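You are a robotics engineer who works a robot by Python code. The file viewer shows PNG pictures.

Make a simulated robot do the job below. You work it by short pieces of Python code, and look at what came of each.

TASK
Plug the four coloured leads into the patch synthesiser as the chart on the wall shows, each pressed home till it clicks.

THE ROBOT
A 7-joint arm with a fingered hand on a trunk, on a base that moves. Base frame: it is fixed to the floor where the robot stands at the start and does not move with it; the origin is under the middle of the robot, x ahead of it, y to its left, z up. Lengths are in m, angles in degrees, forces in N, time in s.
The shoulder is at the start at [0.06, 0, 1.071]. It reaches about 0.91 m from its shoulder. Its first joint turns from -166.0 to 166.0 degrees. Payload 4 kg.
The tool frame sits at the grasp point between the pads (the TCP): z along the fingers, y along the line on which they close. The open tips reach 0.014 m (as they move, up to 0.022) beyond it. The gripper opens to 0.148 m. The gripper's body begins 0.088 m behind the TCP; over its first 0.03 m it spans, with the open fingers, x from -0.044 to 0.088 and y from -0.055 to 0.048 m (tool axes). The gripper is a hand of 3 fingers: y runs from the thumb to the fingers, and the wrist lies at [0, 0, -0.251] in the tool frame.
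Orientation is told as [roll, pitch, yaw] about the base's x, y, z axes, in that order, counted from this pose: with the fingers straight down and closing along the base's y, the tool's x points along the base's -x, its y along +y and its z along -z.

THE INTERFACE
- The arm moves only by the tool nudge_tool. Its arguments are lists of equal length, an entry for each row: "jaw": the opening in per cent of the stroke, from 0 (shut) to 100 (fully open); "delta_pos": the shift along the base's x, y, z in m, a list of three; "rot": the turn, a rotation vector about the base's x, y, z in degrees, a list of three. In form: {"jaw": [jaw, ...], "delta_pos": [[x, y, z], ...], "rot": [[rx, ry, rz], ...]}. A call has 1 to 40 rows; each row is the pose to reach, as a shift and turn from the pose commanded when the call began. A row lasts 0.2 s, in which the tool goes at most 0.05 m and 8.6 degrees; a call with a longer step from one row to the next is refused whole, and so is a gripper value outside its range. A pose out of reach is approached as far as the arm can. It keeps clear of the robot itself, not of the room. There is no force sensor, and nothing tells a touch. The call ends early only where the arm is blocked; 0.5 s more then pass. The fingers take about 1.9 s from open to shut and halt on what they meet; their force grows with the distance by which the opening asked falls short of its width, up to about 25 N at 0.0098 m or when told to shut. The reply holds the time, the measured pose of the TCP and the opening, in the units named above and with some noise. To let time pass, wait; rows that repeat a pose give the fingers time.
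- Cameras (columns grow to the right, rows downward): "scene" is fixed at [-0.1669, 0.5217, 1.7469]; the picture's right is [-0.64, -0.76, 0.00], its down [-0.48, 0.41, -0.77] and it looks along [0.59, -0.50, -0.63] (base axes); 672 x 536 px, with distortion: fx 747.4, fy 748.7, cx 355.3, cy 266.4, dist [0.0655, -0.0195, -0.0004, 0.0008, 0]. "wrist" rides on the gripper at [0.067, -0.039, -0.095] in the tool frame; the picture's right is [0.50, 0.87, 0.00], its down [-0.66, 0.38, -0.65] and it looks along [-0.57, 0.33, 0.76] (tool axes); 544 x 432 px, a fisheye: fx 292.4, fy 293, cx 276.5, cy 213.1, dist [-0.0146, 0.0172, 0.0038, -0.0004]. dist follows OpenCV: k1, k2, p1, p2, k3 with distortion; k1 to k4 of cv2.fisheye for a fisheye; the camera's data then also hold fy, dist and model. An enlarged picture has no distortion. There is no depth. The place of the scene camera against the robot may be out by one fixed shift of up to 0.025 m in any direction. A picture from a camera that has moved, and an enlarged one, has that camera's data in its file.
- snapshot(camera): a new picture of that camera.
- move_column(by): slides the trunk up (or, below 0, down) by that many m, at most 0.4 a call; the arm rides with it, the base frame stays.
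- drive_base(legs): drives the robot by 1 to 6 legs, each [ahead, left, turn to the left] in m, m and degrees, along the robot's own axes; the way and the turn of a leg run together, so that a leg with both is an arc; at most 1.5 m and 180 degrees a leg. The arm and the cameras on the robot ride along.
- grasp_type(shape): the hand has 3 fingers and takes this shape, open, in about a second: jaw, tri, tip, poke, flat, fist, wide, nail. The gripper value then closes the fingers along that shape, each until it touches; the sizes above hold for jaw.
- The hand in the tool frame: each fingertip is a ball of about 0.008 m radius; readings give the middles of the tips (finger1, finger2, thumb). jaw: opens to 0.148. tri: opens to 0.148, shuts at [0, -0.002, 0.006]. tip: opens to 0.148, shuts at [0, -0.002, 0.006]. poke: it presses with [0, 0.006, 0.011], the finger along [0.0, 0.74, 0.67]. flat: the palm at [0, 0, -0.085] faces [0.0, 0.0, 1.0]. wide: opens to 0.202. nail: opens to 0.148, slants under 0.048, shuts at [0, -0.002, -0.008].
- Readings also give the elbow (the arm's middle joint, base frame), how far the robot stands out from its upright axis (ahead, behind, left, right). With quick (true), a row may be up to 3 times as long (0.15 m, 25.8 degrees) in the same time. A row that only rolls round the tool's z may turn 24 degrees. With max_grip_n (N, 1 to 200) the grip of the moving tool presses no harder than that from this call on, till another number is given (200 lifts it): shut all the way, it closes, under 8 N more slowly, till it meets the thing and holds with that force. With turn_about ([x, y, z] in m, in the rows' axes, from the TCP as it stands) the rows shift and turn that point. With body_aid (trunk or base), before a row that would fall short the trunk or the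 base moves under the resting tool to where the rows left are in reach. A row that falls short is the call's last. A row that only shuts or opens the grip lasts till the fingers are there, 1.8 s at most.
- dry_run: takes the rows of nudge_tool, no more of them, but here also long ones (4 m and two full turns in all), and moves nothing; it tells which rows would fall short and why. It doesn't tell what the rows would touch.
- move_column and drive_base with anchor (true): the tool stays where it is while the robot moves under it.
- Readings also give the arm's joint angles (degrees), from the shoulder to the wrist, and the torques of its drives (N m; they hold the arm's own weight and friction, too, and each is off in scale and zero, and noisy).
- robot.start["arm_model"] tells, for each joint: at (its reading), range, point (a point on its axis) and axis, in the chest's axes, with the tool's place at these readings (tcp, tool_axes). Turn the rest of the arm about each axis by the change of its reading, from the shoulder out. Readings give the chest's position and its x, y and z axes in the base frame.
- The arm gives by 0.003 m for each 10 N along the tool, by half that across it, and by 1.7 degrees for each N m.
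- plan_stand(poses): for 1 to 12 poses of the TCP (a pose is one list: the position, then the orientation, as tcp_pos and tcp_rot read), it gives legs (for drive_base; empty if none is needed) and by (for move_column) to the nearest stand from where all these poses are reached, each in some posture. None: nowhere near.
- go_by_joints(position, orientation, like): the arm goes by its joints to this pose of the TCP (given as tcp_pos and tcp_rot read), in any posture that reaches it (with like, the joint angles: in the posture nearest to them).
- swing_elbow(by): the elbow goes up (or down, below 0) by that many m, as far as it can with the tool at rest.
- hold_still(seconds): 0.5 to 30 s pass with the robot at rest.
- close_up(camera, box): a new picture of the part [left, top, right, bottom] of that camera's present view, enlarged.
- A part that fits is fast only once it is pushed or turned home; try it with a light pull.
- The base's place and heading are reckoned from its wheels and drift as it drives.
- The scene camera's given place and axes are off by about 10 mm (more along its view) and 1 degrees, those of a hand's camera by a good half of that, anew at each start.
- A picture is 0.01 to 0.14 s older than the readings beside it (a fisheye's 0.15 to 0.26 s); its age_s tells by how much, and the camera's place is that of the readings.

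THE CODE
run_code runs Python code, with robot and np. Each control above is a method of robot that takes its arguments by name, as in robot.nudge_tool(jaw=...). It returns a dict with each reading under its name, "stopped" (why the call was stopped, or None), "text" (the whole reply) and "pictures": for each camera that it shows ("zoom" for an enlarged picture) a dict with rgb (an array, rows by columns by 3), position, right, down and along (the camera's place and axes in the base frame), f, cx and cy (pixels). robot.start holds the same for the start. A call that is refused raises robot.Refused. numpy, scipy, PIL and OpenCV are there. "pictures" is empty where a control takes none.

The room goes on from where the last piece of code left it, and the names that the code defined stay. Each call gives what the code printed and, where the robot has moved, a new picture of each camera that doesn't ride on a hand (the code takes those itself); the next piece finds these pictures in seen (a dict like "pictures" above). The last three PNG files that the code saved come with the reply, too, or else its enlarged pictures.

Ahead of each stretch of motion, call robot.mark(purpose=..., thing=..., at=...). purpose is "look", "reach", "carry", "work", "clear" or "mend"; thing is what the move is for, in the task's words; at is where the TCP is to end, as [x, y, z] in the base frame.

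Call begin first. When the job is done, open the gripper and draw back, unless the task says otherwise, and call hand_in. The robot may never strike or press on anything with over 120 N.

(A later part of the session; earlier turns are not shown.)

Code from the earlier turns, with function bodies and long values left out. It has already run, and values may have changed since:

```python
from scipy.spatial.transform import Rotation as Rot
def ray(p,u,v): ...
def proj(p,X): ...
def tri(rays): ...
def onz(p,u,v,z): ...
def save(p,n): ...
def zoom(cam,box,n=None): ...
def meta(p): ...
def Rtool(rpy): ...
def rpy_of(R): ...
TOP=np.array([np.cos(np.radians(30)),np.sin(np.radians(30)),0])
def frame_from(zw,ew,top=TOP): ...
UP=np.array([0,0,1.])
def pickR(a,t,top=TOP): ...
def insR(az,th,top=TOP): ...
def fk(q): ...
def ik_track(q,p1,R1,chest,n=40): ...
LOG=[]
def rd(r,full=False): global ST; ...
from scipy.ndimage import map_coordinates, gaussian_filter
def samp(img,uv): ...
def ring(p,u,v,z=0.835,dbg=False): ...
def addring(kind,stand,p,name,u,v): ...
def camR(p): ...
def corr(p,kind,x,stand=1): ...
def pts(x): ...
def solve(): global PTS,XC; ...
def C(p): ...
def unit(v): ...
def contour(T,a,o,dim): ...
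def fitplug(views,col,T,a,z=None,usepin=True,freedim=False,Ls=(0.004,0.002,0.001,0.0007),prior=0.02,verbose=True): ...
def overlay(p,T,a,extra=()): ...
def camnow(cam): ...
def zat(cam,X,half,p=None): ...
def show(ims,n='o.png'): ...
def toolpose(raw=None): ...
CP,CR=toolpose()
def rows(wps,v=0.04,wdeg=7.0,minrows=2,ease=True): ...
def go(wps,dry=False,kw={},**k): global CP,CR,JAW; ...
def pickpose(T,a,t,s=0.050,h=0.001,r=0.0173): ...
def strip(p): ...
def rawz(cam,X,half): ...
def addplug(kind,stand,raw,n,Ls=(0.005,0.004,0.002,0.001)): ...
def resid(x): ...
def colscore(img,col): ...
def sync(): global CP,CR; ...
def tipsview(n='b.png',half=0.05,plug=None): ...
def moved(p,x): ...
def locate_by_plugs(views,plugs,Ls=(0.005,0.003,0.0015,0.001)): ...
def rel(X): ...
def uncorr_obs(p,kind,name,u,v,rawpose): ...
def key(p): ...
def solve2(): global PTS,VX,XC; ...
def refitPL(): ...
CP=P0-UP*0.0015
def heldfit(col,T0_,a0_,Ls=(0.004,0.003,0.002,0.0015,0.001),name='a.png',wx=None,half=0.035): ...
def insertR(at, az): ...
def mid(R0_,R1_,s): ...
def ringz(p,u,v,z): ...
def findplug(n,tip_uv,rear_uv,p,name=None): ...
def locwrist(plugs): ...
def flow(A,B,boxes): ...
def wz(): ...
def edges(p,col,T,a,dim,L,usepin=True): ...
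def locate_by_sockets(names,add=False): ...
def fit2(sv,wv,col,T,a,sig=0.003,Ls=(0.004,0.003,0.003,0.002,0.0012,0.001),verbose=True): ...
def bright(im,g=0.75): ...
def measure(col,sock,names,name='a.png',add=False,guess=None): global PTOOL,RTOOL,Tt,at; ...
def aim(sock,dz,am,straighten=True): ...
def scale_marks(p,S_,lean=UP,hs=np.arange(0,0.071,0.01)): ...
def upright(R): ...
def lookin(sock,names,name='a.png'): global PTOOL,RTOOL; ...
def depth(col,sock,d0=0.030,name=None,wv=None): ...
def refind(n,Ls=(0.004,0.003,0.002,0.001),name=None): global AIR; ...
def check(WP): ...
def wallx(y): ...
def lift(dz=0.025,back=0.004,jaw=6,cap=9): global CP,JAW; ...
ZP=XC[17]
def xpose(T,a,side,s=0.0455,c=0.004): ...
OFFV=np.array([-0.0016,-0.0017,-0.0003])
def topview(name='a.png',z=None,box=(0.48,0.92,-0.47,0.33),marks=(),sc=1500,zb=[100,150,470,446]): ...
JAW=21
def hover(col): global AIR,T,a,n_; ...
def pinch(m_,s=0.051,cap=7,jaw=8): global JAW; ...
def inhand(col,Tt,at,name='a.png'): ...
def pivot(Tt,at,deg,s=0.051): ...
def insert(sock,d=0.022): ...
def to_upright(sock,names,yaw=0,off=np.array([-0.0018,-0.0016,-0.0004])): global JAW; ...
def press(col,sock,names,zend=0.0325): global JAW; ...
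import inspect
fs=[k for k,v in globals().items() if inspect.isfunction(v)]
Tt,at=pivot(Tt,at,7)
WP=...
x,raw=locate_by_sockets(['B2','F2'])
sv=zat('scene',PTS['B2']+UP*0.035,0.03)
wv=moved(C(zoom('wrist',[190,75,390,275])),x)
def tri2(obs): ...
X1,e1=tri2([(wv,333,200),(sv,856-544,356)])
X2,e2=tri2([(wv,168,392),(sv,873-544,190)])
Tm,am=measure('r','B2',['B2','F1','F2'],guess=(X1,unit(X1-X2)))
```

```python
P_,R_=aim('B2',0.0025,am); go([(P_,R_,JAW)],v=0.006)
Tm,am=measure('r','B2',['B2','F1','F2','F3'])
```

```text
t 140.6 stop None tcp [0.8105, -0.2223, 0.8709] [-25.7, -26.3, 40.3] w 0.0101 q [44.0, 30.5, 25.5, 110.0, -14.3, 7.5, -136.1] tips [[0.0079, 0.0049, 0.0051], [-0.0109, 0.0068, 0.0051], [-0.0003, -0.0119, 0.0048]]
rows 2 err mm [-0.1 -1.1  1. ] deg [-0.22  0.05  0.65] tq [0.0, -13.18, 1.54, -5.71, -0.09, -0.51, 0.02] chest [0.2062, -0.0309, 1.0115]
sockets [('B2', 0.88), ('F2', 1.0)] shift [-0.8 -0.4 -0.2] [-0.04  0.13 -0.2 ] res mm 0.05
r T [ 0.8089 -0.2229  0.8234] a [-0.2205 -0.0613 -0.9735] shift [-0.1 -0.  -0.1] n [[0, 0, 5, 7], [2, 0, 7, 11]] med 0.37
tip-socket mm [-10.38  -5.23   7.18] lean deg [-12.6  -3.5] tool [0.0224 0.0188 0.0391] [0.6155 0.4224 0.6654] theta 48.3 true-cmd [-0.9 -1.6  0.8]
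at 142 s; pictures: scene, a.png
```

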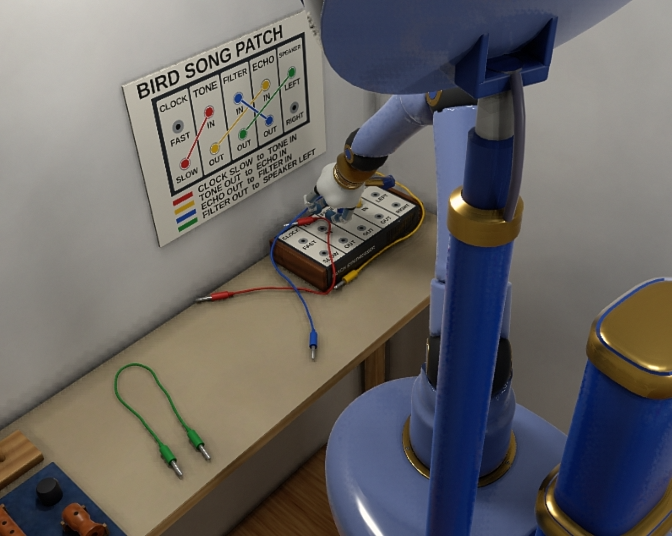

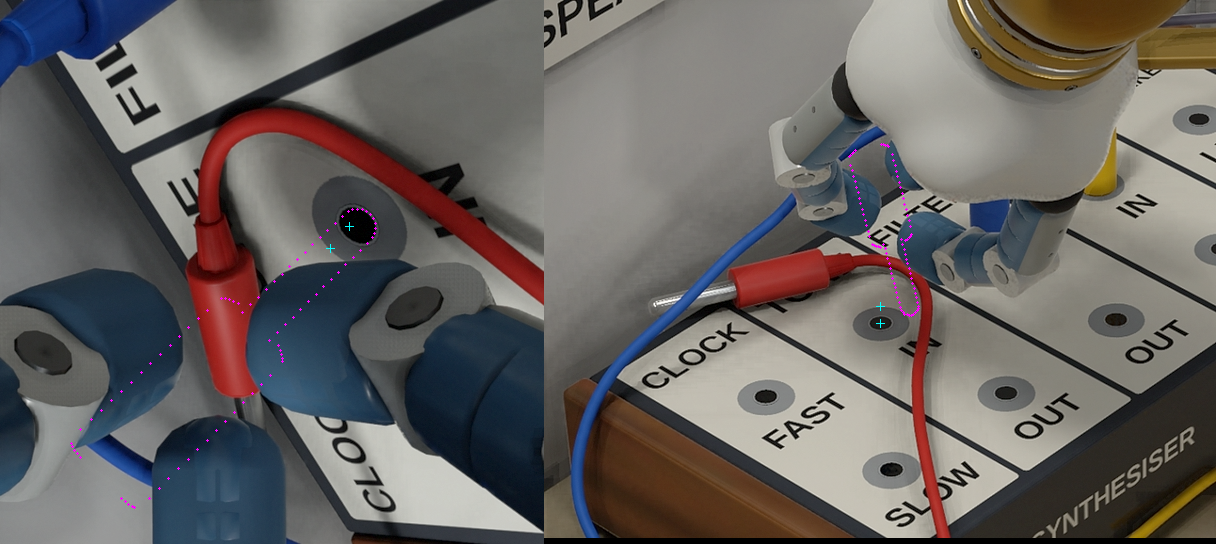

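```python
print(list(LOG[-1][2].keys()))
for p,R,r in LOG:
    tp=np.array(r['fingertips']);rr=np.linalg.norm(tp[:,:2],axis=1)
    k=[k for k in r if 'open' in k or 'width' in k][0]
    tk=[k for k in r if k.startswith('time') or k=='t'][0]
    print('%6.1f'%r[tk],p.round(3),'lean %3.0f'%np.degrees(np.arccos(-R[2,2])),'w %.4f'%r[k],'r',(rr*1e3).round(1),'L %.1f'%(1e3*np.linalg.norm(tp[1]-tp[2])),'z',(tp[:,2]*1e3).round(1))
print(LOG[-1][2]['text'])
```

```text
['stopped', 'text', 'time_s', 'tcp_pos', 'tcp_rot', 'width', 'shape', 'fingertips', 'joint angles', 'joint torques', 'elbow', "joints allow a turn about the tool's z of", 'trunk travel left (down, up)', 'robot x, y, heading', 'stands out', 'chest position', 'chest axes', 'pictures']
   6.6 [0.748 0.097 0.833] lean  45 w 0.0318 r [21.6 21.7 23.6] L 39.4 z [5.  5.1 5.5]
   7.8 [0.751 0.109 0.791] lean  45 w 0.0291 r [23.1 22.8 22.9] L 39.3 z [6.1 5.7 5.8]
   8.8 [0.757 0.11  0.782] lean  45 w 0.0202 r [15.7 14.9 16.1] L 27.2 z [5.1 5.  5.4]
  13.5 [0.755 0.106 0.78 ] lean  45 w 0.0165 r [3.  9.7 9.8] L 18.7 z [-0.8  2.2  3.6]
  14.6 [0.756 0.107 0.785] lean  45 w 0.0248 r [17.1 17.8 18.2] L 32.4 z [4.3 4.7 5. ]
  15.4 [0.756 0.106 0.781] lean  45 w 0.0260 r [20.9 20.  19.7] L 34.5 z [4.9 5.8 6.1]
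  18.1 [0.755 0.103 0.822] lean  45 w 0.0000 r [6.1 8.4 7.2] L 13.6 z [7.2 6.8 5.7]
  19.8 [0.757 0.111 0.782] lean  47 w 0.0284 r [22.1 21.9 21.2] L 37.3 z [5.6 6.4 5.9]
  22.1 [0.756 0.11  0.782] lean  47 w 0.0145 r [ 5.5  9.4 11. ] L 19.2 z [1.  3.  2.7]
  23.9 [0.754 0.112 0.782] lean  47 w 0.0260 r [20.5 22.2 21.5] L 37.8 z [6.5 5.2 6.2]
  26.7 [0.756 0.11  0.799] lean  47 w 0.0158 r [11.  13.3 15.1] L 24.2 z [3.7 4.9 5.1]
  30.9 [ 0.802 -0.222  0.888] lean  45 w 0.0142 r [15.6 15.2 14.9] L 25.6 z [6.2 6.  6.7]
  35.7 [0.78  0.097 0.784] lean  55 w 0.0268 r [21.2 21.1 21.3] L 36.0 z [6.6 6.1 6. ]
  36.5 [0.778 0.096 0.78 ] lean  55 w 0.0263 r [21.2 20.3 19.8] L 35.2 z [6.6 5.9 4.7]
  39.1 [0.779 0.097 0.792] lean  55 w 0.0176 r [12.8 14.2 15.2] L 25.7 z [4.2 5.2 4.9]
  48.3 [ 0.807 -0.221  0.881] lean  34 w 0.0134 r [14.6 14.2 13.5] L 23.3 z [5.7 5.8 6.2]
  52.6 [ 0.65  -0.167  0.783] lean  57 w 0.0266 r [20.7 21.  21.4] L 37.0 z [6.3 6.1 5.7]
  53.5 [ 0.649 -0.167  0.781] lean  57 w 0.0267 r [20.7 21.  19.7] L 35.5 z [6.3 6.1 4.8]
  56.0 [ 0.651 -0.168  0.798] lean  57 w 0.0206 r [14.4 14.4 16.4] L 26.5 z [4.5 4.  5.1]
  58.6 [ 0.656 -0.183  0.847] lean  42 w 0.0178 r [12.  14.3 16.4] L 26.2 z [4.1 4.9 5.1]
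  62.2 [ 0.689 -0.225  0.896] lean  20 w 0.0162 r [11.2 14.8 15.4] L 26.0 z [3.  5.1 5.6]
  65.4 [ 0.82  -0.327  0.879] lean  43 w 0.0140 r [10.  13.9 14.7] L 25.3 z [3.1 5.6 6.5]
  66.3 [ 0.822 -0.323  0.868] lean  41 w 0.0123 r [12.7 15.4 14.7] L 26.5 z [4.6 6.  6.5]
  68.5 [ 0.821 -0.327  0.847] lean  39 w 0.0104 r [ 8.4 12.4 11.3] L 21.9 z [4.3 5.3 5.3]
  71.3 [ 0.834 -0.324  0.883] lean   0 w 0.0324 r [25.1 24.2 23.9] L 41.9 z [6.5 6.  5.6]
  74.7 [ 0.833 -0.326  0.863] lean   0 w 0.0068 r [ 8.1  8.9 10. ] L 16.4 z [5.4 4.9 5.1]
  75.8 [ 0.832 -0.324  0.857] lean   0 w 0.0075 r [ 8.1  8.9 11.2] L 17.7 z [5.4 4.9 5.2]
  77.5 [ 0.824 -0.31   0.928] lean   0 w 0.0292 r [23.5 22.4 23.3] L 39.2 z [6.2 6.2 5.8]
  80.6 [ 0.614 -0.012  0.785] lean  52 w 0.0269 r [20.4 21.6 22.4] L 37.8 z [6.6 5.9 5.5]
  81.5 [ 0.616 -0.012  0.78 ] lean  52 w 0.0264 r [20.4 21.1 19.5] L 35.7 z [6.6 6.1 4.8]
  86.9 [ 0.726 -0.136  0.896] lean  13 w 0.0156 r [ 6.5 13.5 14.8] L 25.0 z [1.8 3.7 5.3]
  89.2 [ 0.816 -0.27   0.875] lean  46 w 0.0081 r [12.1 12.  13. ] L 21.7 z [6.4 5.6 6.3]
  91.3 [ 0.833 -0.25   0.852] lean   0 w 0.0349 r [25.5 25.3 25.2] L 43.6 z [5.7 5.8 5.7]
  92.1 [ 0.833 -0.251  0.829] lean   0 w 0.0350 r [25.5 25.3 25.2] L 43.6 z [5.7 5.8 5.7]
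  94.2 [ 0.833 -0.25   0.845] lean   0 w 0.0193 r [18.4 14.7 14.7] L 25.3 z [4.6 4.3 5.1]
  97.6 [ 0.603 -0.123  0.777] lean   0 w 0.0187 r [17.8 11.9 13.9] L 22.9 z [5.6 4.3 3.4]
  99.1 [ 0.617 -0.118  0.826] lean   0 w 0.0194 r [17.8 12.6 13.4] L 22.8 z [5.6 4.2 4.4]
 101.6 [ 0.607 -0.121  0.776] lean   0 w 0.0175 r [17.8  8.1 11.2] L 16.6 z [5.6 3.3 3.3]
 107.1 [ 0.611 -0.116  0.814] lean  57 w 0.0263 r [21.6 21.1 21.6] L 36.8 z [5.7 5.7 5.9]
 108.0 [ 0.616 -0.118  0.785] lean  57 w 0.0263 r [21.6 21.1 21.6] L 36.8 z [5.7 5.7 5.9]
 108.8 [ 0.616 -0.118  0.78 ] lean  57 w 0.0258 r [21.6 21.1 20. ] L 35.5 z [5.7 5.7 5.3]
 111.2 [ 0.619 -0.117  0.804] lean  57 w 0.0199 r [13.5 14.6 16. ] L 27.0 z [3.9 4.3 4.7]
 114.8 [ 0.818 -0.272  0.882] lean  30 w 0.0167 r [11.9 13.9 15.5] L 26.4 z [3.5 4.7 5.6]
 115.8 [ 0.817 -0.274  0.871] lean  38 w 0.0175 r [11.9 15.9 15.5] L 27.8 z [2.9 5.9 5.6]
 117.2 [ 0.819 -0.274  0.845] lean  38 w 0.0176 r [11.6 14.3 15.5] L 25.7 z [3.4 5.3 5.6]
 120.6 [ 0.828 -0.271  0.884] lean   0 w 0.0281 r [22.9 22.8 22.8] L 39.2 z [6.1 6.6 6.1]
 122.9 [ 0.826 -0.271  0.883] lean   0 w 0.0083 r [7.2 8.2 9.7] L 15.5 z [3.9 3.6 4.7]
 124.9 [ 0.826 -0.271  0.859] lean   0 w 0.0088 r [7.9 8.8 9.7] L 16.1 z [3.  3.8 4.7]
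 126.6 [ 0.817 -0.272  0.934] lean   0 w 0.0254 r [20.7 21.4 20.9] L 36.8 z [6.4 6.  6.1]
 131.1 [0.713 0.121 0.786] lean  58 w 0.0255 r [20.7 21.4 20.9] L 36.8 z [6.4 6.  6.1]
 131.9 [0.711 0.122 0.78 ] lean  58 w 0.0262 r [20.7 21.2 18.5] L 34.6 z [6.4 5.  4.9]
 134.6 [0.712 0.118 0.803] lean  58 w 0.0174 r [ 9.8 15.3 15.6] L 26.8 z [3.7 4.9 4.5]
 139.7 [ 0.809 -0.217  0.877] lean  39 w 0.0110 r [ 6.6 15.1 11.2] L 23.5 z [3.6 5.4 4.5]
 140.6 [ 0.811 -0.222  0.872] lean  36 w 0.0101 r [ 9.3 12.8 11.9] L 21.5 z [5.1 5.1 4.8]
time_s: 140.6
tcp_pos: [0.8105, -0.2223, 0.8709]
tcp_rot: [-25.7, -26.3, 40.3]
width: 0.0101
shape: jaw
fingertips: [[0.0079, 0.0049, 0.0051], [-0.0109, 0.0068, 0.0051], [-0.0003, -0.0119, 0.0048]]
joint angles: [44.0, 30.5, 25.5, 110.0, -14.3, 7.5, -136.1]
joint torques: [0.0, -13.18, 1.54, -5.71, -0.09, -0.51, 0.02]
elbow: [0.4198, -0.1583, 1.2859]
joints allow a turn about the tool's z of: [360.0, -90.0]
trunk travel left (down, up): [-0.446, 0.144]
robot x, y, heading: [0.2065, -0.031, -0.1]
stands out: [0.626, 0.34, 0.322, 0.29]
chest position: [0.2062, -0.0309, 1.0115]
chest axes: [[1.0, -0.0013, 0.0], [0.0013, 1.0, 0.0001], [0.0, -0.0001, 1.0]]
at 142 s; pictures: none, as the robot has not moved
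```

```python
x,raw=locate_by_sockets(['F1','F2','F3','B2'])
sv=zat('scene',np.array([0.84,-0.185,0.825]),0.04)
show([bright(sv['rgb'])],'a.png')
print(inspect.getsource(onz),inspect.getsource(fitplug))
show([bright(raw['rgb'])],'b.png')
topview('c.png',box=(0.55,0.92,-0.40,0.15),sc=2000)
```

```text
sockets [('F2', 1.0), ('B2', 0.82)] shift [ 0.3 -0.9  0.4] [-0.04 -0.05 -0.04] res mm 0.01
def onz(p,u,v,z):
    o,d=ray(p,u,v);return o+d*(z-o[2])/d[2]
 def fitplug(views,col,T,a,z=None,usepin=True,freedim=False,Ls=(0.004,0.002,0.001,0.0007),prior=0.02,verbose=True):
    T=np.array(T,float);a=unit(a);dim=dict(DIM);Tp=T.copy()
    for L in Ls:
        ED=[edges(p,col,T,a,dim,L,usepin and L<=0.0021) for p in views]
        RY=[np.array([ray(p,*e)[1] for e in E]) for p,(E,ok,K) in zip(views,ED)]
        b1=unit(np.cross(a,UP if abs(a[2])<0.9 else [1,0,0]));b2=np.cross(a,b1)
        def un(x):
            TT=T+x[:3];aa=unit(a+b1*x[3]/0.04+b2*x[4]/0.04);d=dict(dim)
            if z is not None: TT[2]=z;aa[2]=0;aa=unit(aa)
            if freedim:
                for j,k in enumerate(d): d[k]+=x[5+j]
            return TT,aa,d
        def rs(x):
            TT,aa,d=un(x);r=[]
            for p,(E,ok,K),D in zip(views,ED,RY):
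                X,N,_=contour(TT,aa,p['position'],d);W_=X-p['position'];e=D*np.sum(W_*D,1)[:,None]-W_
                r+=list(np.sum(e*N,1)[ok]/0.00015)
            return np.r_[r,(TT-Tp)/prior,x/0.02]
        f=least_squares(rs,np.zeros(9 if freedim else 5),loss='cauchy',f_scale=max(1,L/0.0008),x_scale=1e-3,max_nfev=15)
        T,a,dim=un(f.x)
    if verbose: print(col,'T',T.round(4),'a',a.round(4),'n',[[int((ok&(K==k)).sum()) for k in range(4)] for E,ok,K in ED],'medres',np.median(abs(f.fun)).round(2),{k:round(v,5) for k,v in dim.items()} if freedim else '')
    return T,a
at 142 s; pictures: a.png, b.png, c.png
```

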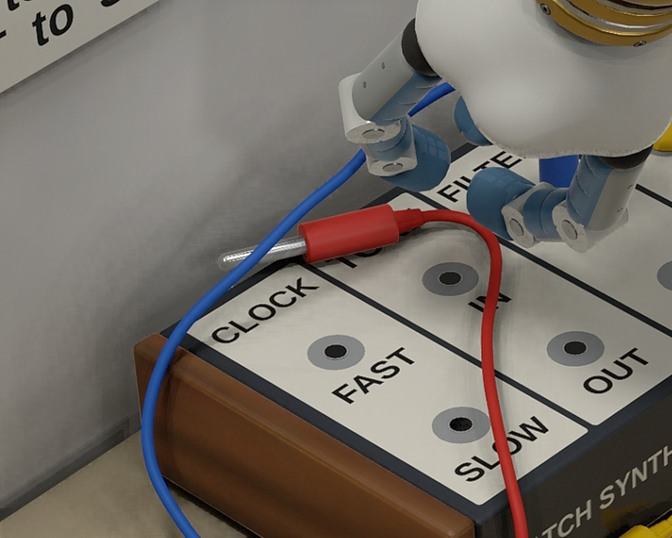

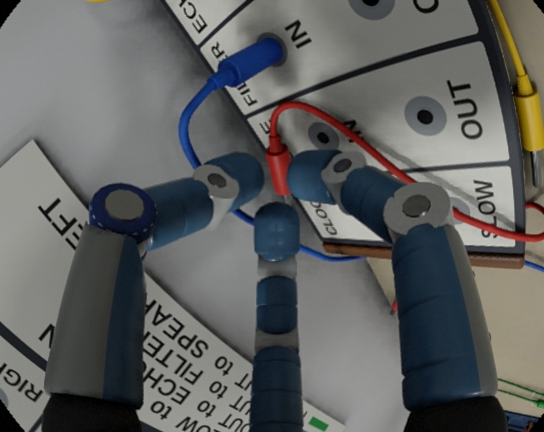

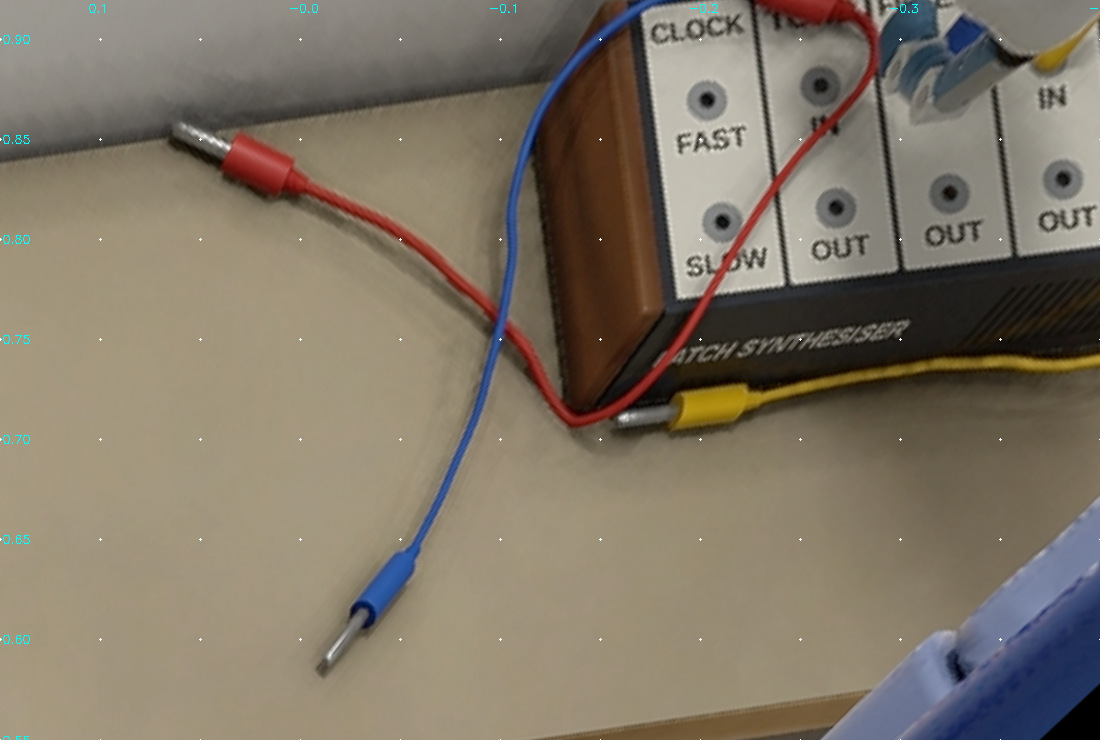

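```python
AIR=False
zP=ZP+0.007
T0=onz(sv,218,263,zP);Rr=onz(sv,395,221,zP);a0=unit(T0-Rr);print(T0,Rr,a0,np.linalg.norm(T0-Rr))
T,a=fitplug([sv],'r',T0,a0,z=zP,Ls=(0.003,0.002,0.001))
wv=moved(C(zoom('wrist',[140,20,400,280])),x)
show([bright(overlay(wv,T,a)),bright(overlay(sv,T,a))],'a.png')
print(wallx(T[1]),wallx(-0.21),PTS)
def trace(p,col):
    rgb=p['rgb'].astype(float);r,g,b=rgb[...,0],rgb[...,1],rgb[...,2]
    return {'b':(b>2.2*r+10)&(b>1.5*g),'r':(r>2.0*g)&(r>2.0*b)&(r>50),'y':(r>2.5*b)&(g>2*b)&(r>90),'g':(g>1.8*r)&(g>1.5*b)}[col]
show([(trace(wv,'b')*255).astype(np.uint8)[...,None].repeat(3,2),(trace(sv,'b')*255).astype(np.uint8)[...,None].repeat(3,2)],'b.png')
```

```text
[ 0.8702 -0.1586  0.8232] [ 0.8498 -0.2181  0.8232] [0.3245 0.9459 0.    ] 0.06296541292441547
r T [ 0.8682 -0.1582  0.8232] a [0.2989 0.9543 0.    ] n [[28, 19, 20, 7]] medres 0.92 
0.8875883014857001 0.8950033469406015 {'B1': array([ 0.8126, -0.164 ,  0.8162]), 'F1': array([ 0.755 , -0.1713,  0.8162]), 'B2': array([ 0.8193, -0.2176,  0.8162]), 'F2': array([ 0.7617, -0.2249,  0.8162]), 'B3': array([ 0.8261, -0.2712,  0.8162]), 'F3': array([ 0.7685, -0.2785,  0.8162]), 'B4': array([ 0.8328, -0.3248,  0.8162]), 'F4': array([ 0.7752, -0.3321,  0.8162]), 'B5': array([ 0.8396, -0.3784,  0.8162]), 'F5': array([ 0.782 , -0.3857,  0.8162]), 'y1tip': array([ 0.6486, -0.1631,  0.768 ]), 'y2tip': array([ 0.6019, -0.1666,  0.768 ]), 'b1tip': array([ 0.6116, -0.0129,  0.768 ]), 'b2tip': array([0.604 , 0.0328, 0.768 ]), 'r1tip': array([0.7588, 0.1134, 0.768 ]), 'r2tip': array([0.7145, 0.1279, 0.768 ]), 'g1tip': array([0.5708, 0.233 , 0.768 ]), 'g2tip': array([0.5734, 0.2798, 0.768 ])}
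at 142 s; pictures: a.png, b.png
```

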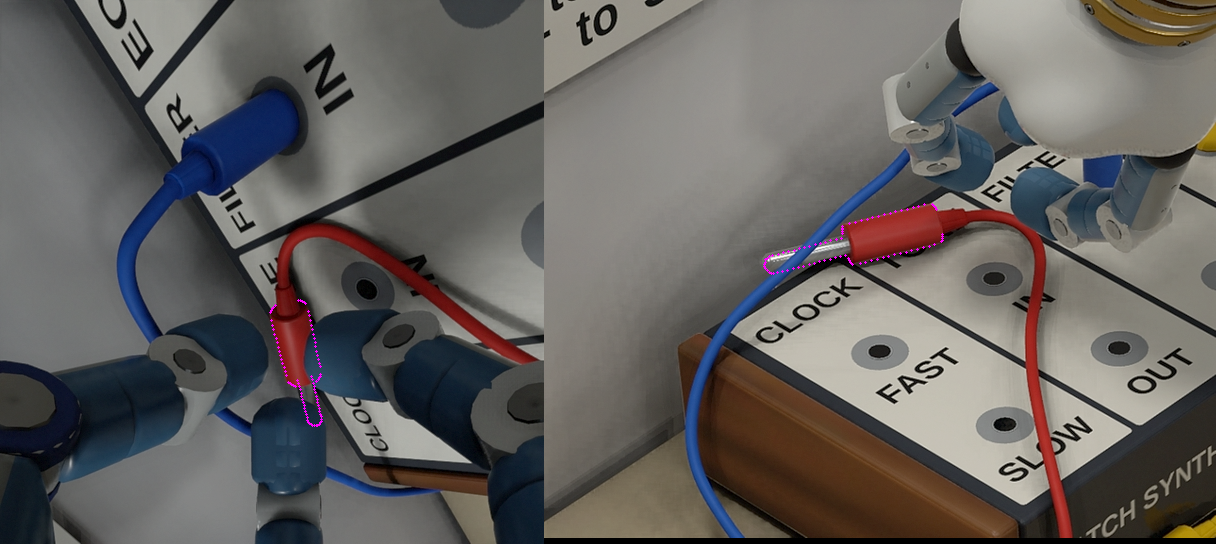

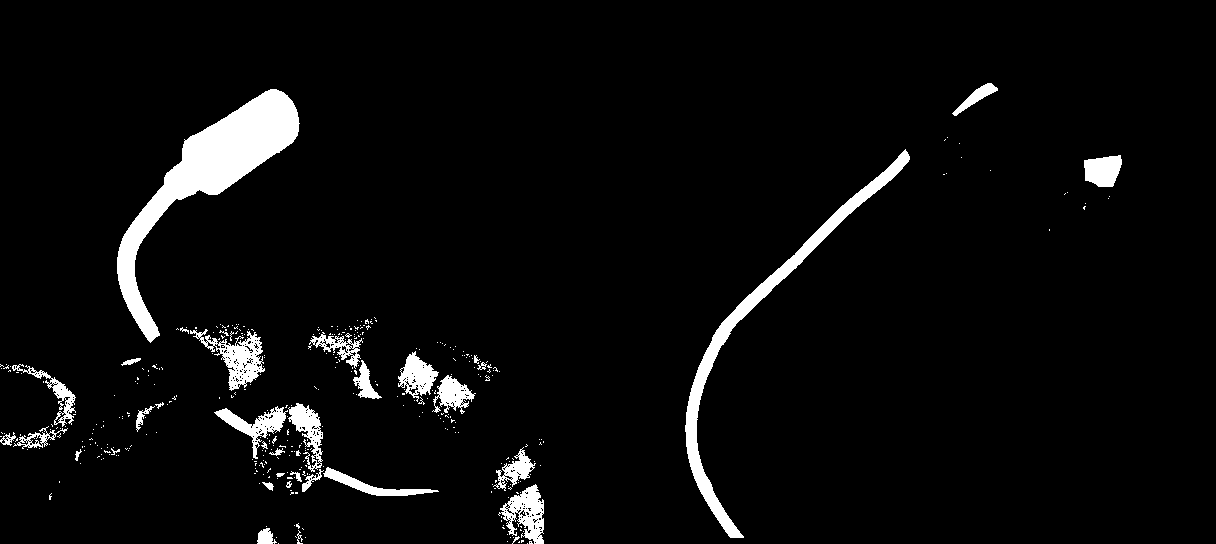

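```python
T,a,sh=fit2(sv,wv,'r',T,a,sig=0.0003,Ls=(0.003,0.002,0.0012,0.001))
ms=trace(sv,'b');vs,us=np.nonzero(ms);keep=~((us>520)&(vs>140))
pts_s=np.c_[us,vs][keep][::7]
for u,v in [(160,200),(135,235),(127,270),(140,310),(152,335),(222,412),(245,427),(335,474),(380,491),(420,492)]:
    o,d=ray(wv,u,v);best=min(((tri2([(wv,u,v),(sv,uu,vv)]),uu,vv) for uu,vv in pts_s),key=lambda z:z[0][1][0])
    print((u,v),best[0][0].round(3),np.round(best[0][1][0],4),best[1:])
for nm,(u,v) in dict(backL=(162,333),back2=(300,258),frontL=(473,515),cheekback=(135,345)).items(): print(nm,onz(sv,u,v,ZP).round(3))
show([bright(overlay(wv,T,a)),bright(overlay(sv,T,a))],'a.png')
```

```text
r T [ 0.8694 -0.1586  0.8226] a [ 0.3255  0.9454 -0.0146] shift [-0.2  0.1 -0.2] n [[28, 19, 19, 7], [18, 15, 11, 0]] med 0.35
(160, 200) [ 0.905 -0.264  0.808] 0.0004 (np.int64(403), np.int64(137))
(135, 235) [ 0.874 -0.262  0.845] 0.0 (np.int64(449), np.int64(88))
(127, 270) [ 0.869 -0.255  0.856] 0.0019 (np.int64(443), np.int64(83))
(140, 310) [ 0.857 -0.246  0.866] 0.0018 (np.int64(443), np.int64(83))
(152, 335) [ 0.849 -0.241  0.871] 0.0013 (np.int64(443), np.int64(83))
(222, 412) [ 0.835 -0.217  0.876] 0.0001 (np.int64(410), np.int64(114))
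(245, 427) [ 0.831 -0.21   0.873] 0.0011 (np.int64(403), np.int64(137))
(335, 474) [ 0.842 -0.157  0.847] 0.0 (np.int64(259), np.int64(246))
(380, 491) [ 0.841 -0.129  0.831] 0.0 (np.int64(196), np.int64(319))
(420, 492) [ 0.839 -0.105  0.811] 0.0 (np.int64(145), np.int64(401))
backL [ 0.859 -0.127  0.816]
back2 [ 0.862 -0.186  0.816]
frontL [ 0.717 -0.146  0.816]
cheekback [ 0.859 -0.116  0.816]
at 142 s; pictures: a.png
```

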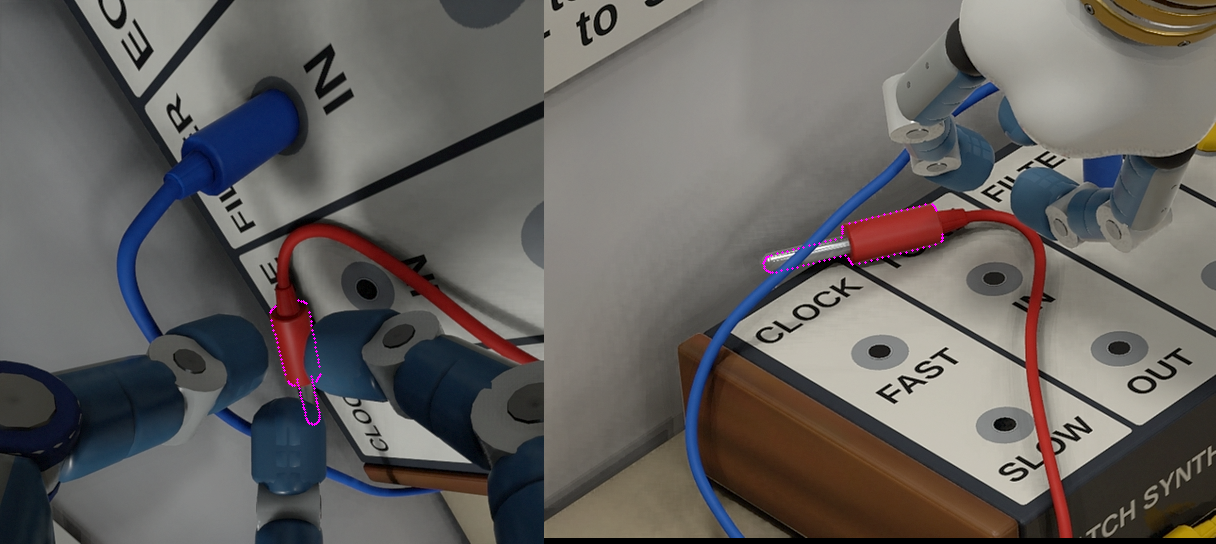

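```python
from scipy.ndimage import distance_transform_edt, maximum_filter
def ridge(m,minr=2):
    d=gaussian_filter(distance_transform_edt(m),1.0)
    r=np.zeros_like(m)
    for ax in (0,1):
        r|=(d>=np.roll(d,1,ax))&(d>np.roll(d,-1,ax))&(d>0.75*maximum_filter(d,9))
    v,u=np.nonzero(r&(d>minr));return np.c_[u,v]
def cord3d(p1,p2,col,m1=None,m2=None,step=12,zr=(0.755,0.95)):
    A=ridge(trace(p1,col) if m1 is None else m1);B=ridge(trace(p2,col) if m2 is None else m2)
    DB=np.array([ray(p2,*b)[1] for b in B]);o2=p2['position'];out=[];last=[]
    for a_ in A:
        if any(np.hypot(*(a_-l))<step for l in last): continue
        last.append(a_);o,d=ray(p1,*a_);n=np.cross(d,DB);n/=np.linalg.norm(n,axis=1)[:,None];e=abs(n@(o2-o))
        c=[]
        for j in np.nonzero(e<0.0002)[0]:
            X,_=tri([(o,d),(o2,DB[j])])
            if zr[0]<X[2]<zr[1] and not any(np.linalg.norm(X-k)<0.006 for k in c): c.append(X)
        out.append((tuple(int(k) for k in a_),[k.round(4) for k in c]))
    return out
wv2=moved(C(zoom('wrist',[260,40,520,300])),x)
sv2=zat('scene',np.array([0.79,-0.2,0.81]),0.06)
for o in cord3d(wv2,sv2,'r',step=22,zr=(0.755,0.86)): print(o)
show([bright(wv2['rgb']),bright(sv2['rgb'])],'a.png')
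```

```text
((50, 220), [array([ 0.8265, -0.2406,  0.8184])])
((71, 227), [array([ 0.8183, -0.2366,  0.819 ])])
((29, 229), [array([ 0.8367, -0.2397,  0.8199])])
((91, 237), [array([ 0.8117, -0.2317,  0.8193])])
((111, 249), [array([ 0.8054, -0.2263,  0.8196])])
((21, 250), [array([ 0.8428, -0.2333,  0.8227])])
((130, 262), [array([ 0.7996, -0.2208,  0.8201])])
((23, 275), [array([ 0.8468, -0.2231,  0.8241])])
((148, 275), [array([ 0.7942, -0.2157,  0.8211])])
((165, 290), [array([ 0.789 , -0.2104,  0.8226])])
((36, 300), [array([ 0.8361, -0.2166,  0.8332])])
((183, 303), [array([ 0.7836, -0.2056,  0.8235])])
((201, 316), [array([ 0.7783, -0.2011,  0.8247])])
((28, 321), [array([ 0.8631, -0.1964,  0.8198])])
((221, 327), [array([ 0.7728, -0.1967,  0.8247])])
((32, 343), [array([ 0.8582, -0.1895,  0.8279])])
((487, 361), [array([ 0.7131, -0.1627,  0.7969])])
((305, 374), [array([ 0.7508, -0.1811,  0.8272])])
((325, 384), [array([ 0.7461, -0.1779,  0.8276])])
((347, 390), [array([ 0.7412, -0.1752,  0.8265])])
((368, 397), [])
((390, 402), [array([ 0.732 , -0.1698,  0.8243])])
((412, 408), [array([ 0.7274, -0.1673,  0.8235])])
((434, 413), [array([ 0.723 , -0.1649,  0.8222]), array([ 0.7221, -0.1411,  0.7995])])
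((456, 417), [array([ 0.7186, -0.1628,  0.8207])])
((543, 417), [array([ 0.7021, -0.1539,  0.8088])])
((487, 419), [array([ 0.7128, -0.1601,  0.8176])])
((513, 421), [array([ 0.7078, -0.1575,  0.8148])])
((201, 510), [])
at 142 s; pictures: a.png
```

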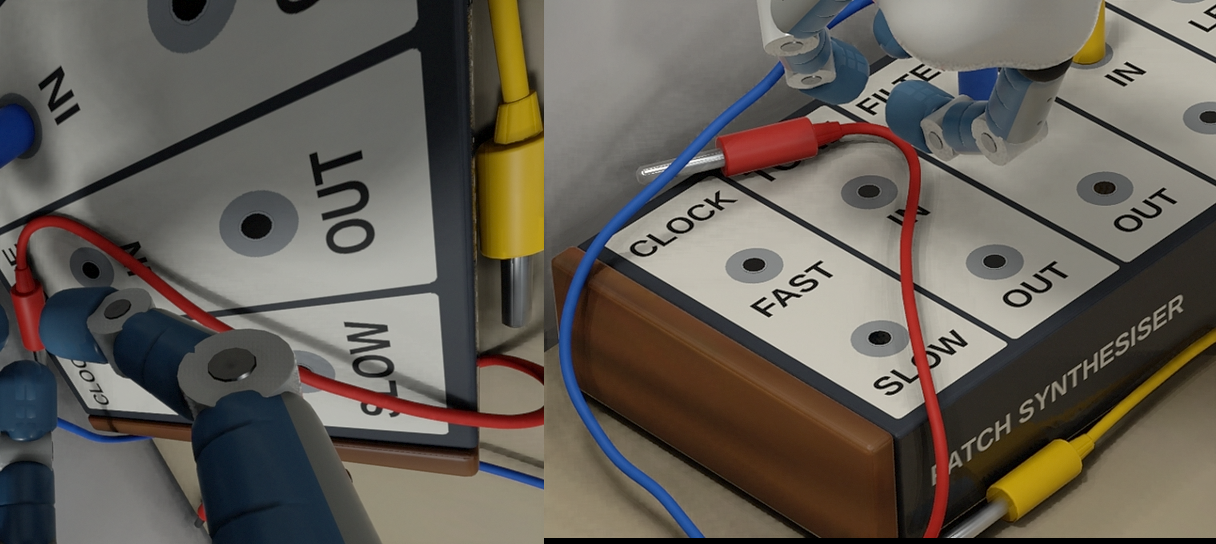

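```python
Qc=np.array([0.767,-0.1925,0.8255]);cdir=unit([0.81,-0.585,0])
e=np.cross(UP,cdir)   # finger 2 side
Rv0=upright(CR)
f2=Rv0@unit([-0.866,0.5,0]);ang=np.arctan2(np.cross(f2,e)[2],f2@e);print(np.degrees(ang),e)
Rg=Rot.from_rotvec(UP*ang).as_matrix()@Rv0
Pg=np.array([Qc[0],Qc[1],ZP+0.014])-e*0.0035-OFFV
WP=[(np.array([0.782,-0.203,0.868]),mid(CR,Rg,0.7),14),(Pg+UP*0.02,Rg,14,0.02),(Pg+UP*0.003,Rg,14,0.008)]
check(WP)
robot.mark(purpose='mend',thing='red lead (plug slipped onto the panel)',at=[float(k) for k in Pg])
go(WP,v=0.02)
x,raw=locate_by_sockets(['F1','F2','F3','B2','B1']);pt,Rt=toolpose(moved(raw,x));print('true-cmd',pt-CP,pt)
wv=moved(C(zoom('wrist',[170,80,390,300])),x);sv=zat('scene',Qc+UP*0.005,0.04)
for o in cord3d(wv,sv,'r',step=40,zr=(0.80,0.84)): print(o,[(Rt.T@(k-pt)).round(4) for k in o[1]])
show([bright(wv['rgb']),bright(sv['rgb'])],'a.png')
```

```text
-9.170787222765677 [ 0.5855  0.8107 -0.    ]
[ 164.  -79.  -92.  147. -106. -115.  -84.] 1.6771 [0.574 0.095 1.076] [0.281 0.226 1.019]
[-112.  118.   10.  147. -133. -115. -110.] 1.7576 [0.153 0.226 0.822] [ 0.241 -0.082  0.76 ]
[ 164.  -84.  147.    2.  161. -115. -172.] 1.2396 [0.597 0.043 1.016] [0.901 0.145 1.071]
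t 144.0 stop None tcp [0.7631, -0.1934, 0.8339] [0.4, -0.2, 24.7] w 0.0222 q [28.6, 40.7, 15.3, 86.5, -11.7, 54.4, -124.7] tips [[0.0159, 0.0091, 0.0058], [-0.0167, 0.0095, 0.0059], [-0.0005, -0.0179, 0.0044]]
rows 9 err mm [ 0.4  0.2 -0.3] deg [ 0.36 -0.07  0.43] tq [0.82, -16.26, 1.2, -5.45, -0.01, -0.06, -0.02] chest [0.2063, -0.0307, 1.0111]
sockets [('F2', 1.0), ('F3', 1.0), ('B1', 0.89)] shift [-2.2 -0.8  0.7] [0.01 0.06 0.09] res mm 0.02
true-cmd [-0.002  -0.0005  0.0004] [ 0.7645 -0.1941  0.8339]
((543, 195), [array([ 0.7123, -0.162 ,  0.8024])]) [array([0.0342, 0.0508, 0.0317])]
((231, 291), [array([ 0.7707, -0.195 ,  0.8259])]) [array([-0.0052, -0.0034,  0.008 ])]
((276, 294), [array([ 0.7636, -0.1898,  0.8269])]) [array([-0.0009,  0.0043,  0.007 ])]
((316, 300), [array([ 0.7574, -0.1854,  0.8291])]) [array([0.0029, 0.0109, 0.0048])]
((356, 303), [array([ 0.7513, -0.1809,  0.8301])]) [array([0.0065, 0.0175, 0.0039])]
((440, 418), []) []
((0, 451), []) []
((429, 457), []) []
((419, 496), [array([ 0.774 , -0.1081,  0.8236])]) [array([-0.0445,  0.0741,  0.0108])]
((413, 536), []) []
at 144 s; pictures: scene, a.png
```

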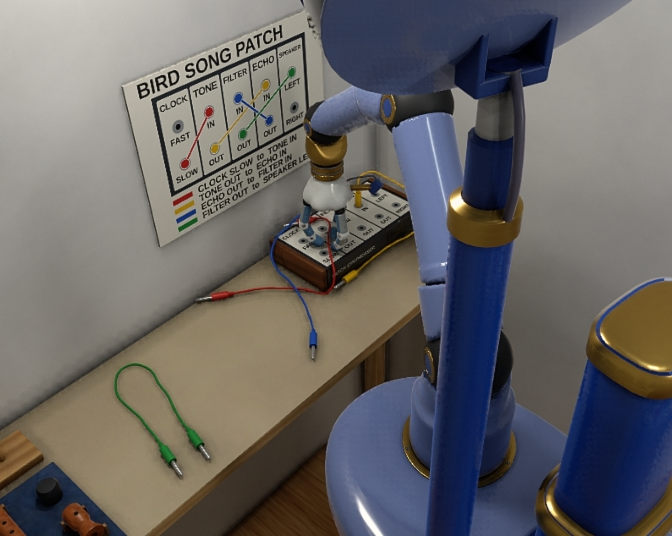

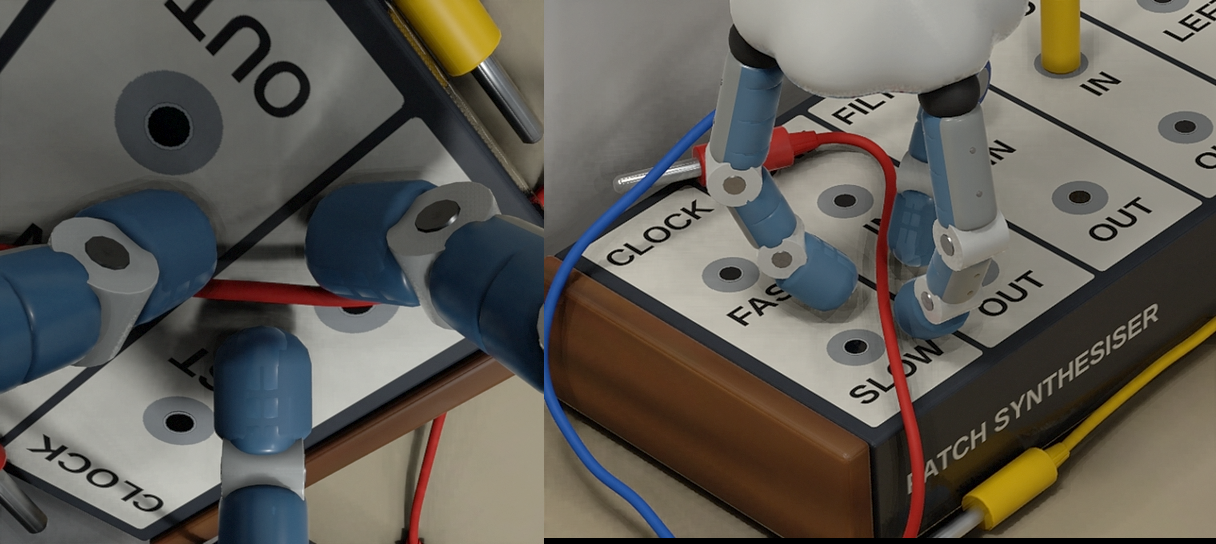

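```python
go([(CP-UP*0.004,CR,14)],v=0.004)
r=rd(robot.nudge_tool(jaw=[0],delta_pos=[[0,0,0]],rot=[[0,0,0]],max_grip_n=5));JAW=0
wv=moved(C(zoom('wrist',[170,80,390,300])),x);sv=zat('scene',Qc+UP*0.005,0.04)
show([bright(wv['rgb']),bright(sv['rgb'])],'a.png')
```

```text
t 144.7 stop None tcp [0.7652, -0.1945, 0.83] [0.4, -0.3, 24.7] w 0.0222 q [28.5, 41.0, 15.2, 86.6, -11.7, 54.0, -124.7] tips [[0.0159, 0.0091, 0.0058], [-0.0167, 0.0095, 0.0059], [-0.0005, -0.0179, 0.0044]]
rows 2 err mm [-0.6 -0.2  0.1] deg [0.39 0.02 0.57] tq [0.23, -15.96, 0.97, -5.42, -0.01, -0.01, 0.01] chest [0.2062, -0.0307, 1.0111]
t 146.0 stop None tcp [0.7647, -0.1939, 0.8318] [0.3, -0.4, 24.7] w 0.0 q [28.6, 40.8, 15.3, 86.6, -11.7, 54.2, -124.7] tips [[0.0088, 0.0048, 0.0078], [-0.0091, 0.0049, 0.0088], [-0.0002, -0.0104, 0.008]]
at 146 s; pictures: scene, a.png
```

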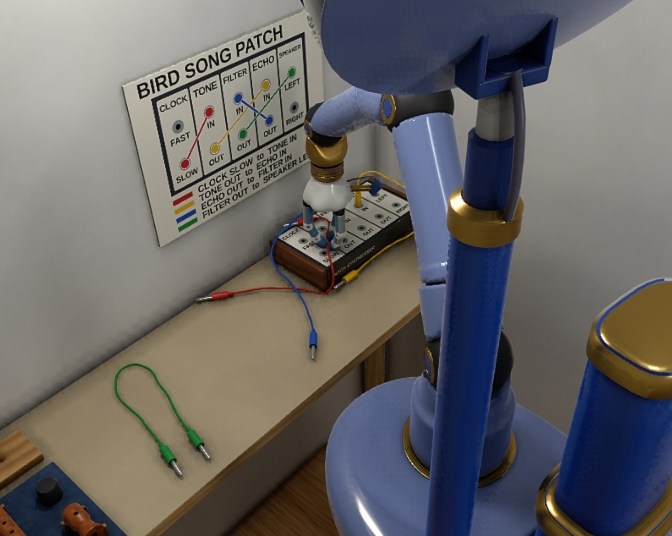

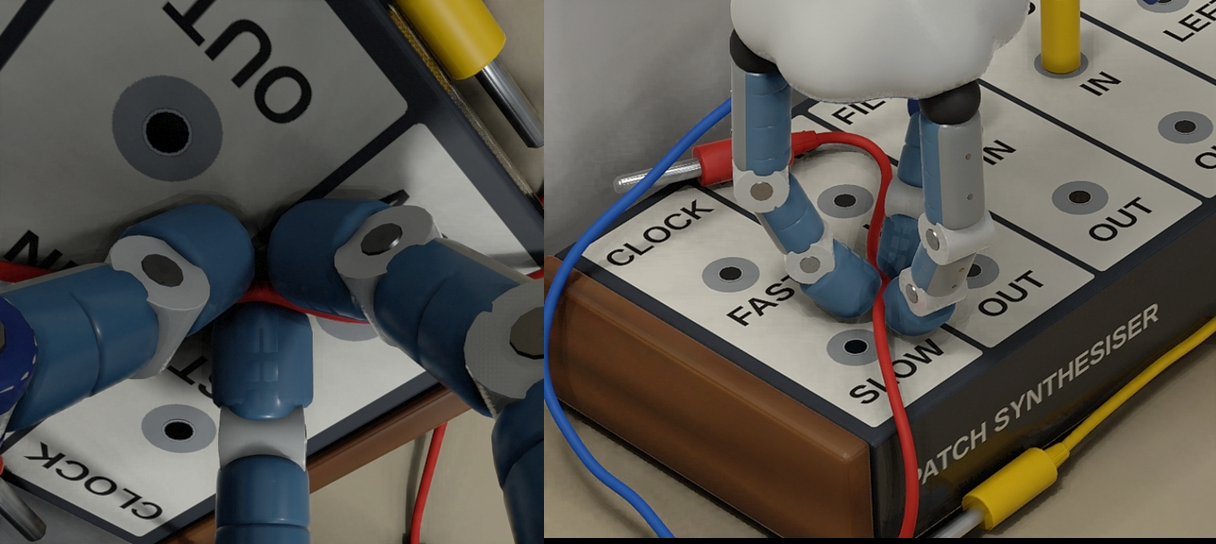

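```python
WP=[(np.array([0.748,-0.192,0.868]),CR,0,0.02),(np.array([0.760,-0.200,0.925]),CR,0,0.018),(np.array([0.785,-0.208,0.975]),CR,0,0.012)]
go(WP,dry=True)
robot.mark(purpose='mend',thing='red lead plug to TONE IN',at=[0.785,-0.208,0.975])
go(WP)
sv=zat('scene',np.array([0.80,-0.2,0.89]),0.10);raw=robot.snapshot(camera='wrist')['pictures']['wrist']
show([bright(raw['rgb']),bright(sv['rgb'])],'a.png')
```

```text
11 every row is in reach
fingertips at the last pose, as now bent (base frame): [[0.774, -0.208, 0.968], [0.79, -0.2, 0.967], [0.788, -0.218, 0.968]]
t 148.7 stop None tcp [0.7848, -0.2088, 0.9755] [0.4, -0.2, 24.7] w 0.0 q [29.0, 36.4, 17.1, 67.7, -9.9, 77.4, -127.6] tips [[0.0049, 0.0014, 0.0064], [-0.0055, 0.0061, 0.0077], [-0.0006, -0.0044, 0.0053]]
rows 11 err mm [-0.2 -1.4  0.6] deg [ 0.36 -0.03  0.5 ] tq [0.04, -15.57, 0.87, -6.22, -0.03, -0.04, 0.07] chest [0.2062, -0.0307, 1.0111]
at 149 s; pictures: scene, a.png
```

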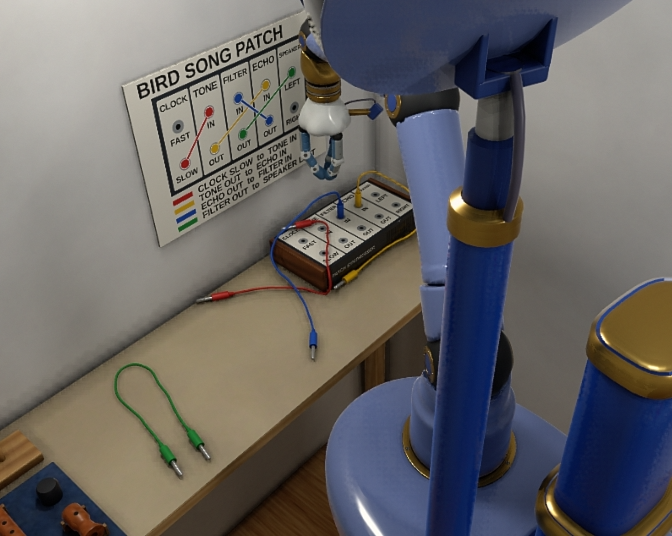

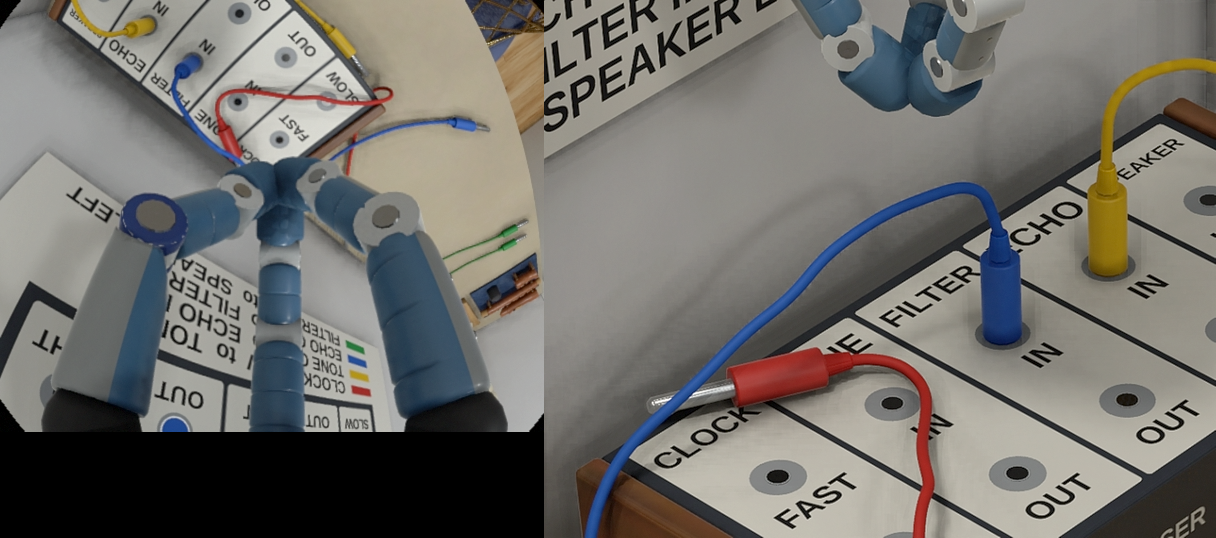

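```python
x,raw=locate_by_sockets(['F1','F2','F3','B2','B1','F4'])
wv2=moved(C(zoom('wrist',[190,30,410,190])),x)
sv2=zat('scene',np.array([0.78,-0.19,0.81]),0.06)
def chain(out):
    P=np.array([o[1][0] for o in out if len(o[1])==1]);return P[np.argsort(-P[:,0])]
print(chain(cord3d(wv2,sv2,'r',step=22,zr=(0.76,0.85))))
show([bright(wv2['rgb']),bright(sv2['rgb'])],'a.png')
T,a,sh=fit2(sv2,wv2,'r',T+np.array([-0.003,0.003,0]),a,sig=0.0003)
show([bright(overlay(wv2,T,a)),bright(overlay(sv2,T,a))],'b.png')
```

```text
sockets [('F1', 0.85), ('F2', 1.0), ('F3', 1.0), ('B2', 0.86), ('B1', 1.0)] shift [-0.9  0.5 -1. ] [0.03 0.05 0.06] res mm 0.07
[[ 0.8505 -0.1901  0.8229]
 [ 0.8482 -0.1811  0.827 ]
 [ 0.8466 -0.2002  0.8231]
 [ 0.8426 -0.21    0.8243]
 [ 0.8398 -0.2192  0.8236]
 [ 0.8357 -0.2264  0.821 ]
 [ 0.828  -0.2306  0.8195]
 [ 0.8188 -0.2299  0.8183]
 [ 0.8103 -0.225   0.8174]
 [ 0.8031 -0.2194  0.8201]
 [ 0.7958 -0.2139  0.8261]
 [ 0.7888 -0.2085  0.8302]
 [ 0.7823 -0.0631  0.7717]
 [ 0.7812 -0.2011  0.8292]
 [ 0.7744 -0.1959  0.8332]
 [ 0.7742 -0.0745  0.77  ]
 [ 0.7663 -0.1906  0.8328]
 [ 0.7649 -0.0857  0.7705]
 [ 0.7455 -0.1716  0.8328]
 [ 0.7357 -0.1632  0.8301]
 [ 0.7094 -0.1453  0.8196]
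 [ 0.7086 -0.148   0.7963]
 [ 0.6994 -0.1408  0.8088]]
r T [ 0.8622 -0.1551  0.8222] a [0.2556 0.9661 0.0354] shift [-0.2 -0.1 -0.1] n [[26, 1, 17, 6], [2, 1, 7, 4]] med 0.43
at 153 s; pictures: a.png, b.png
```

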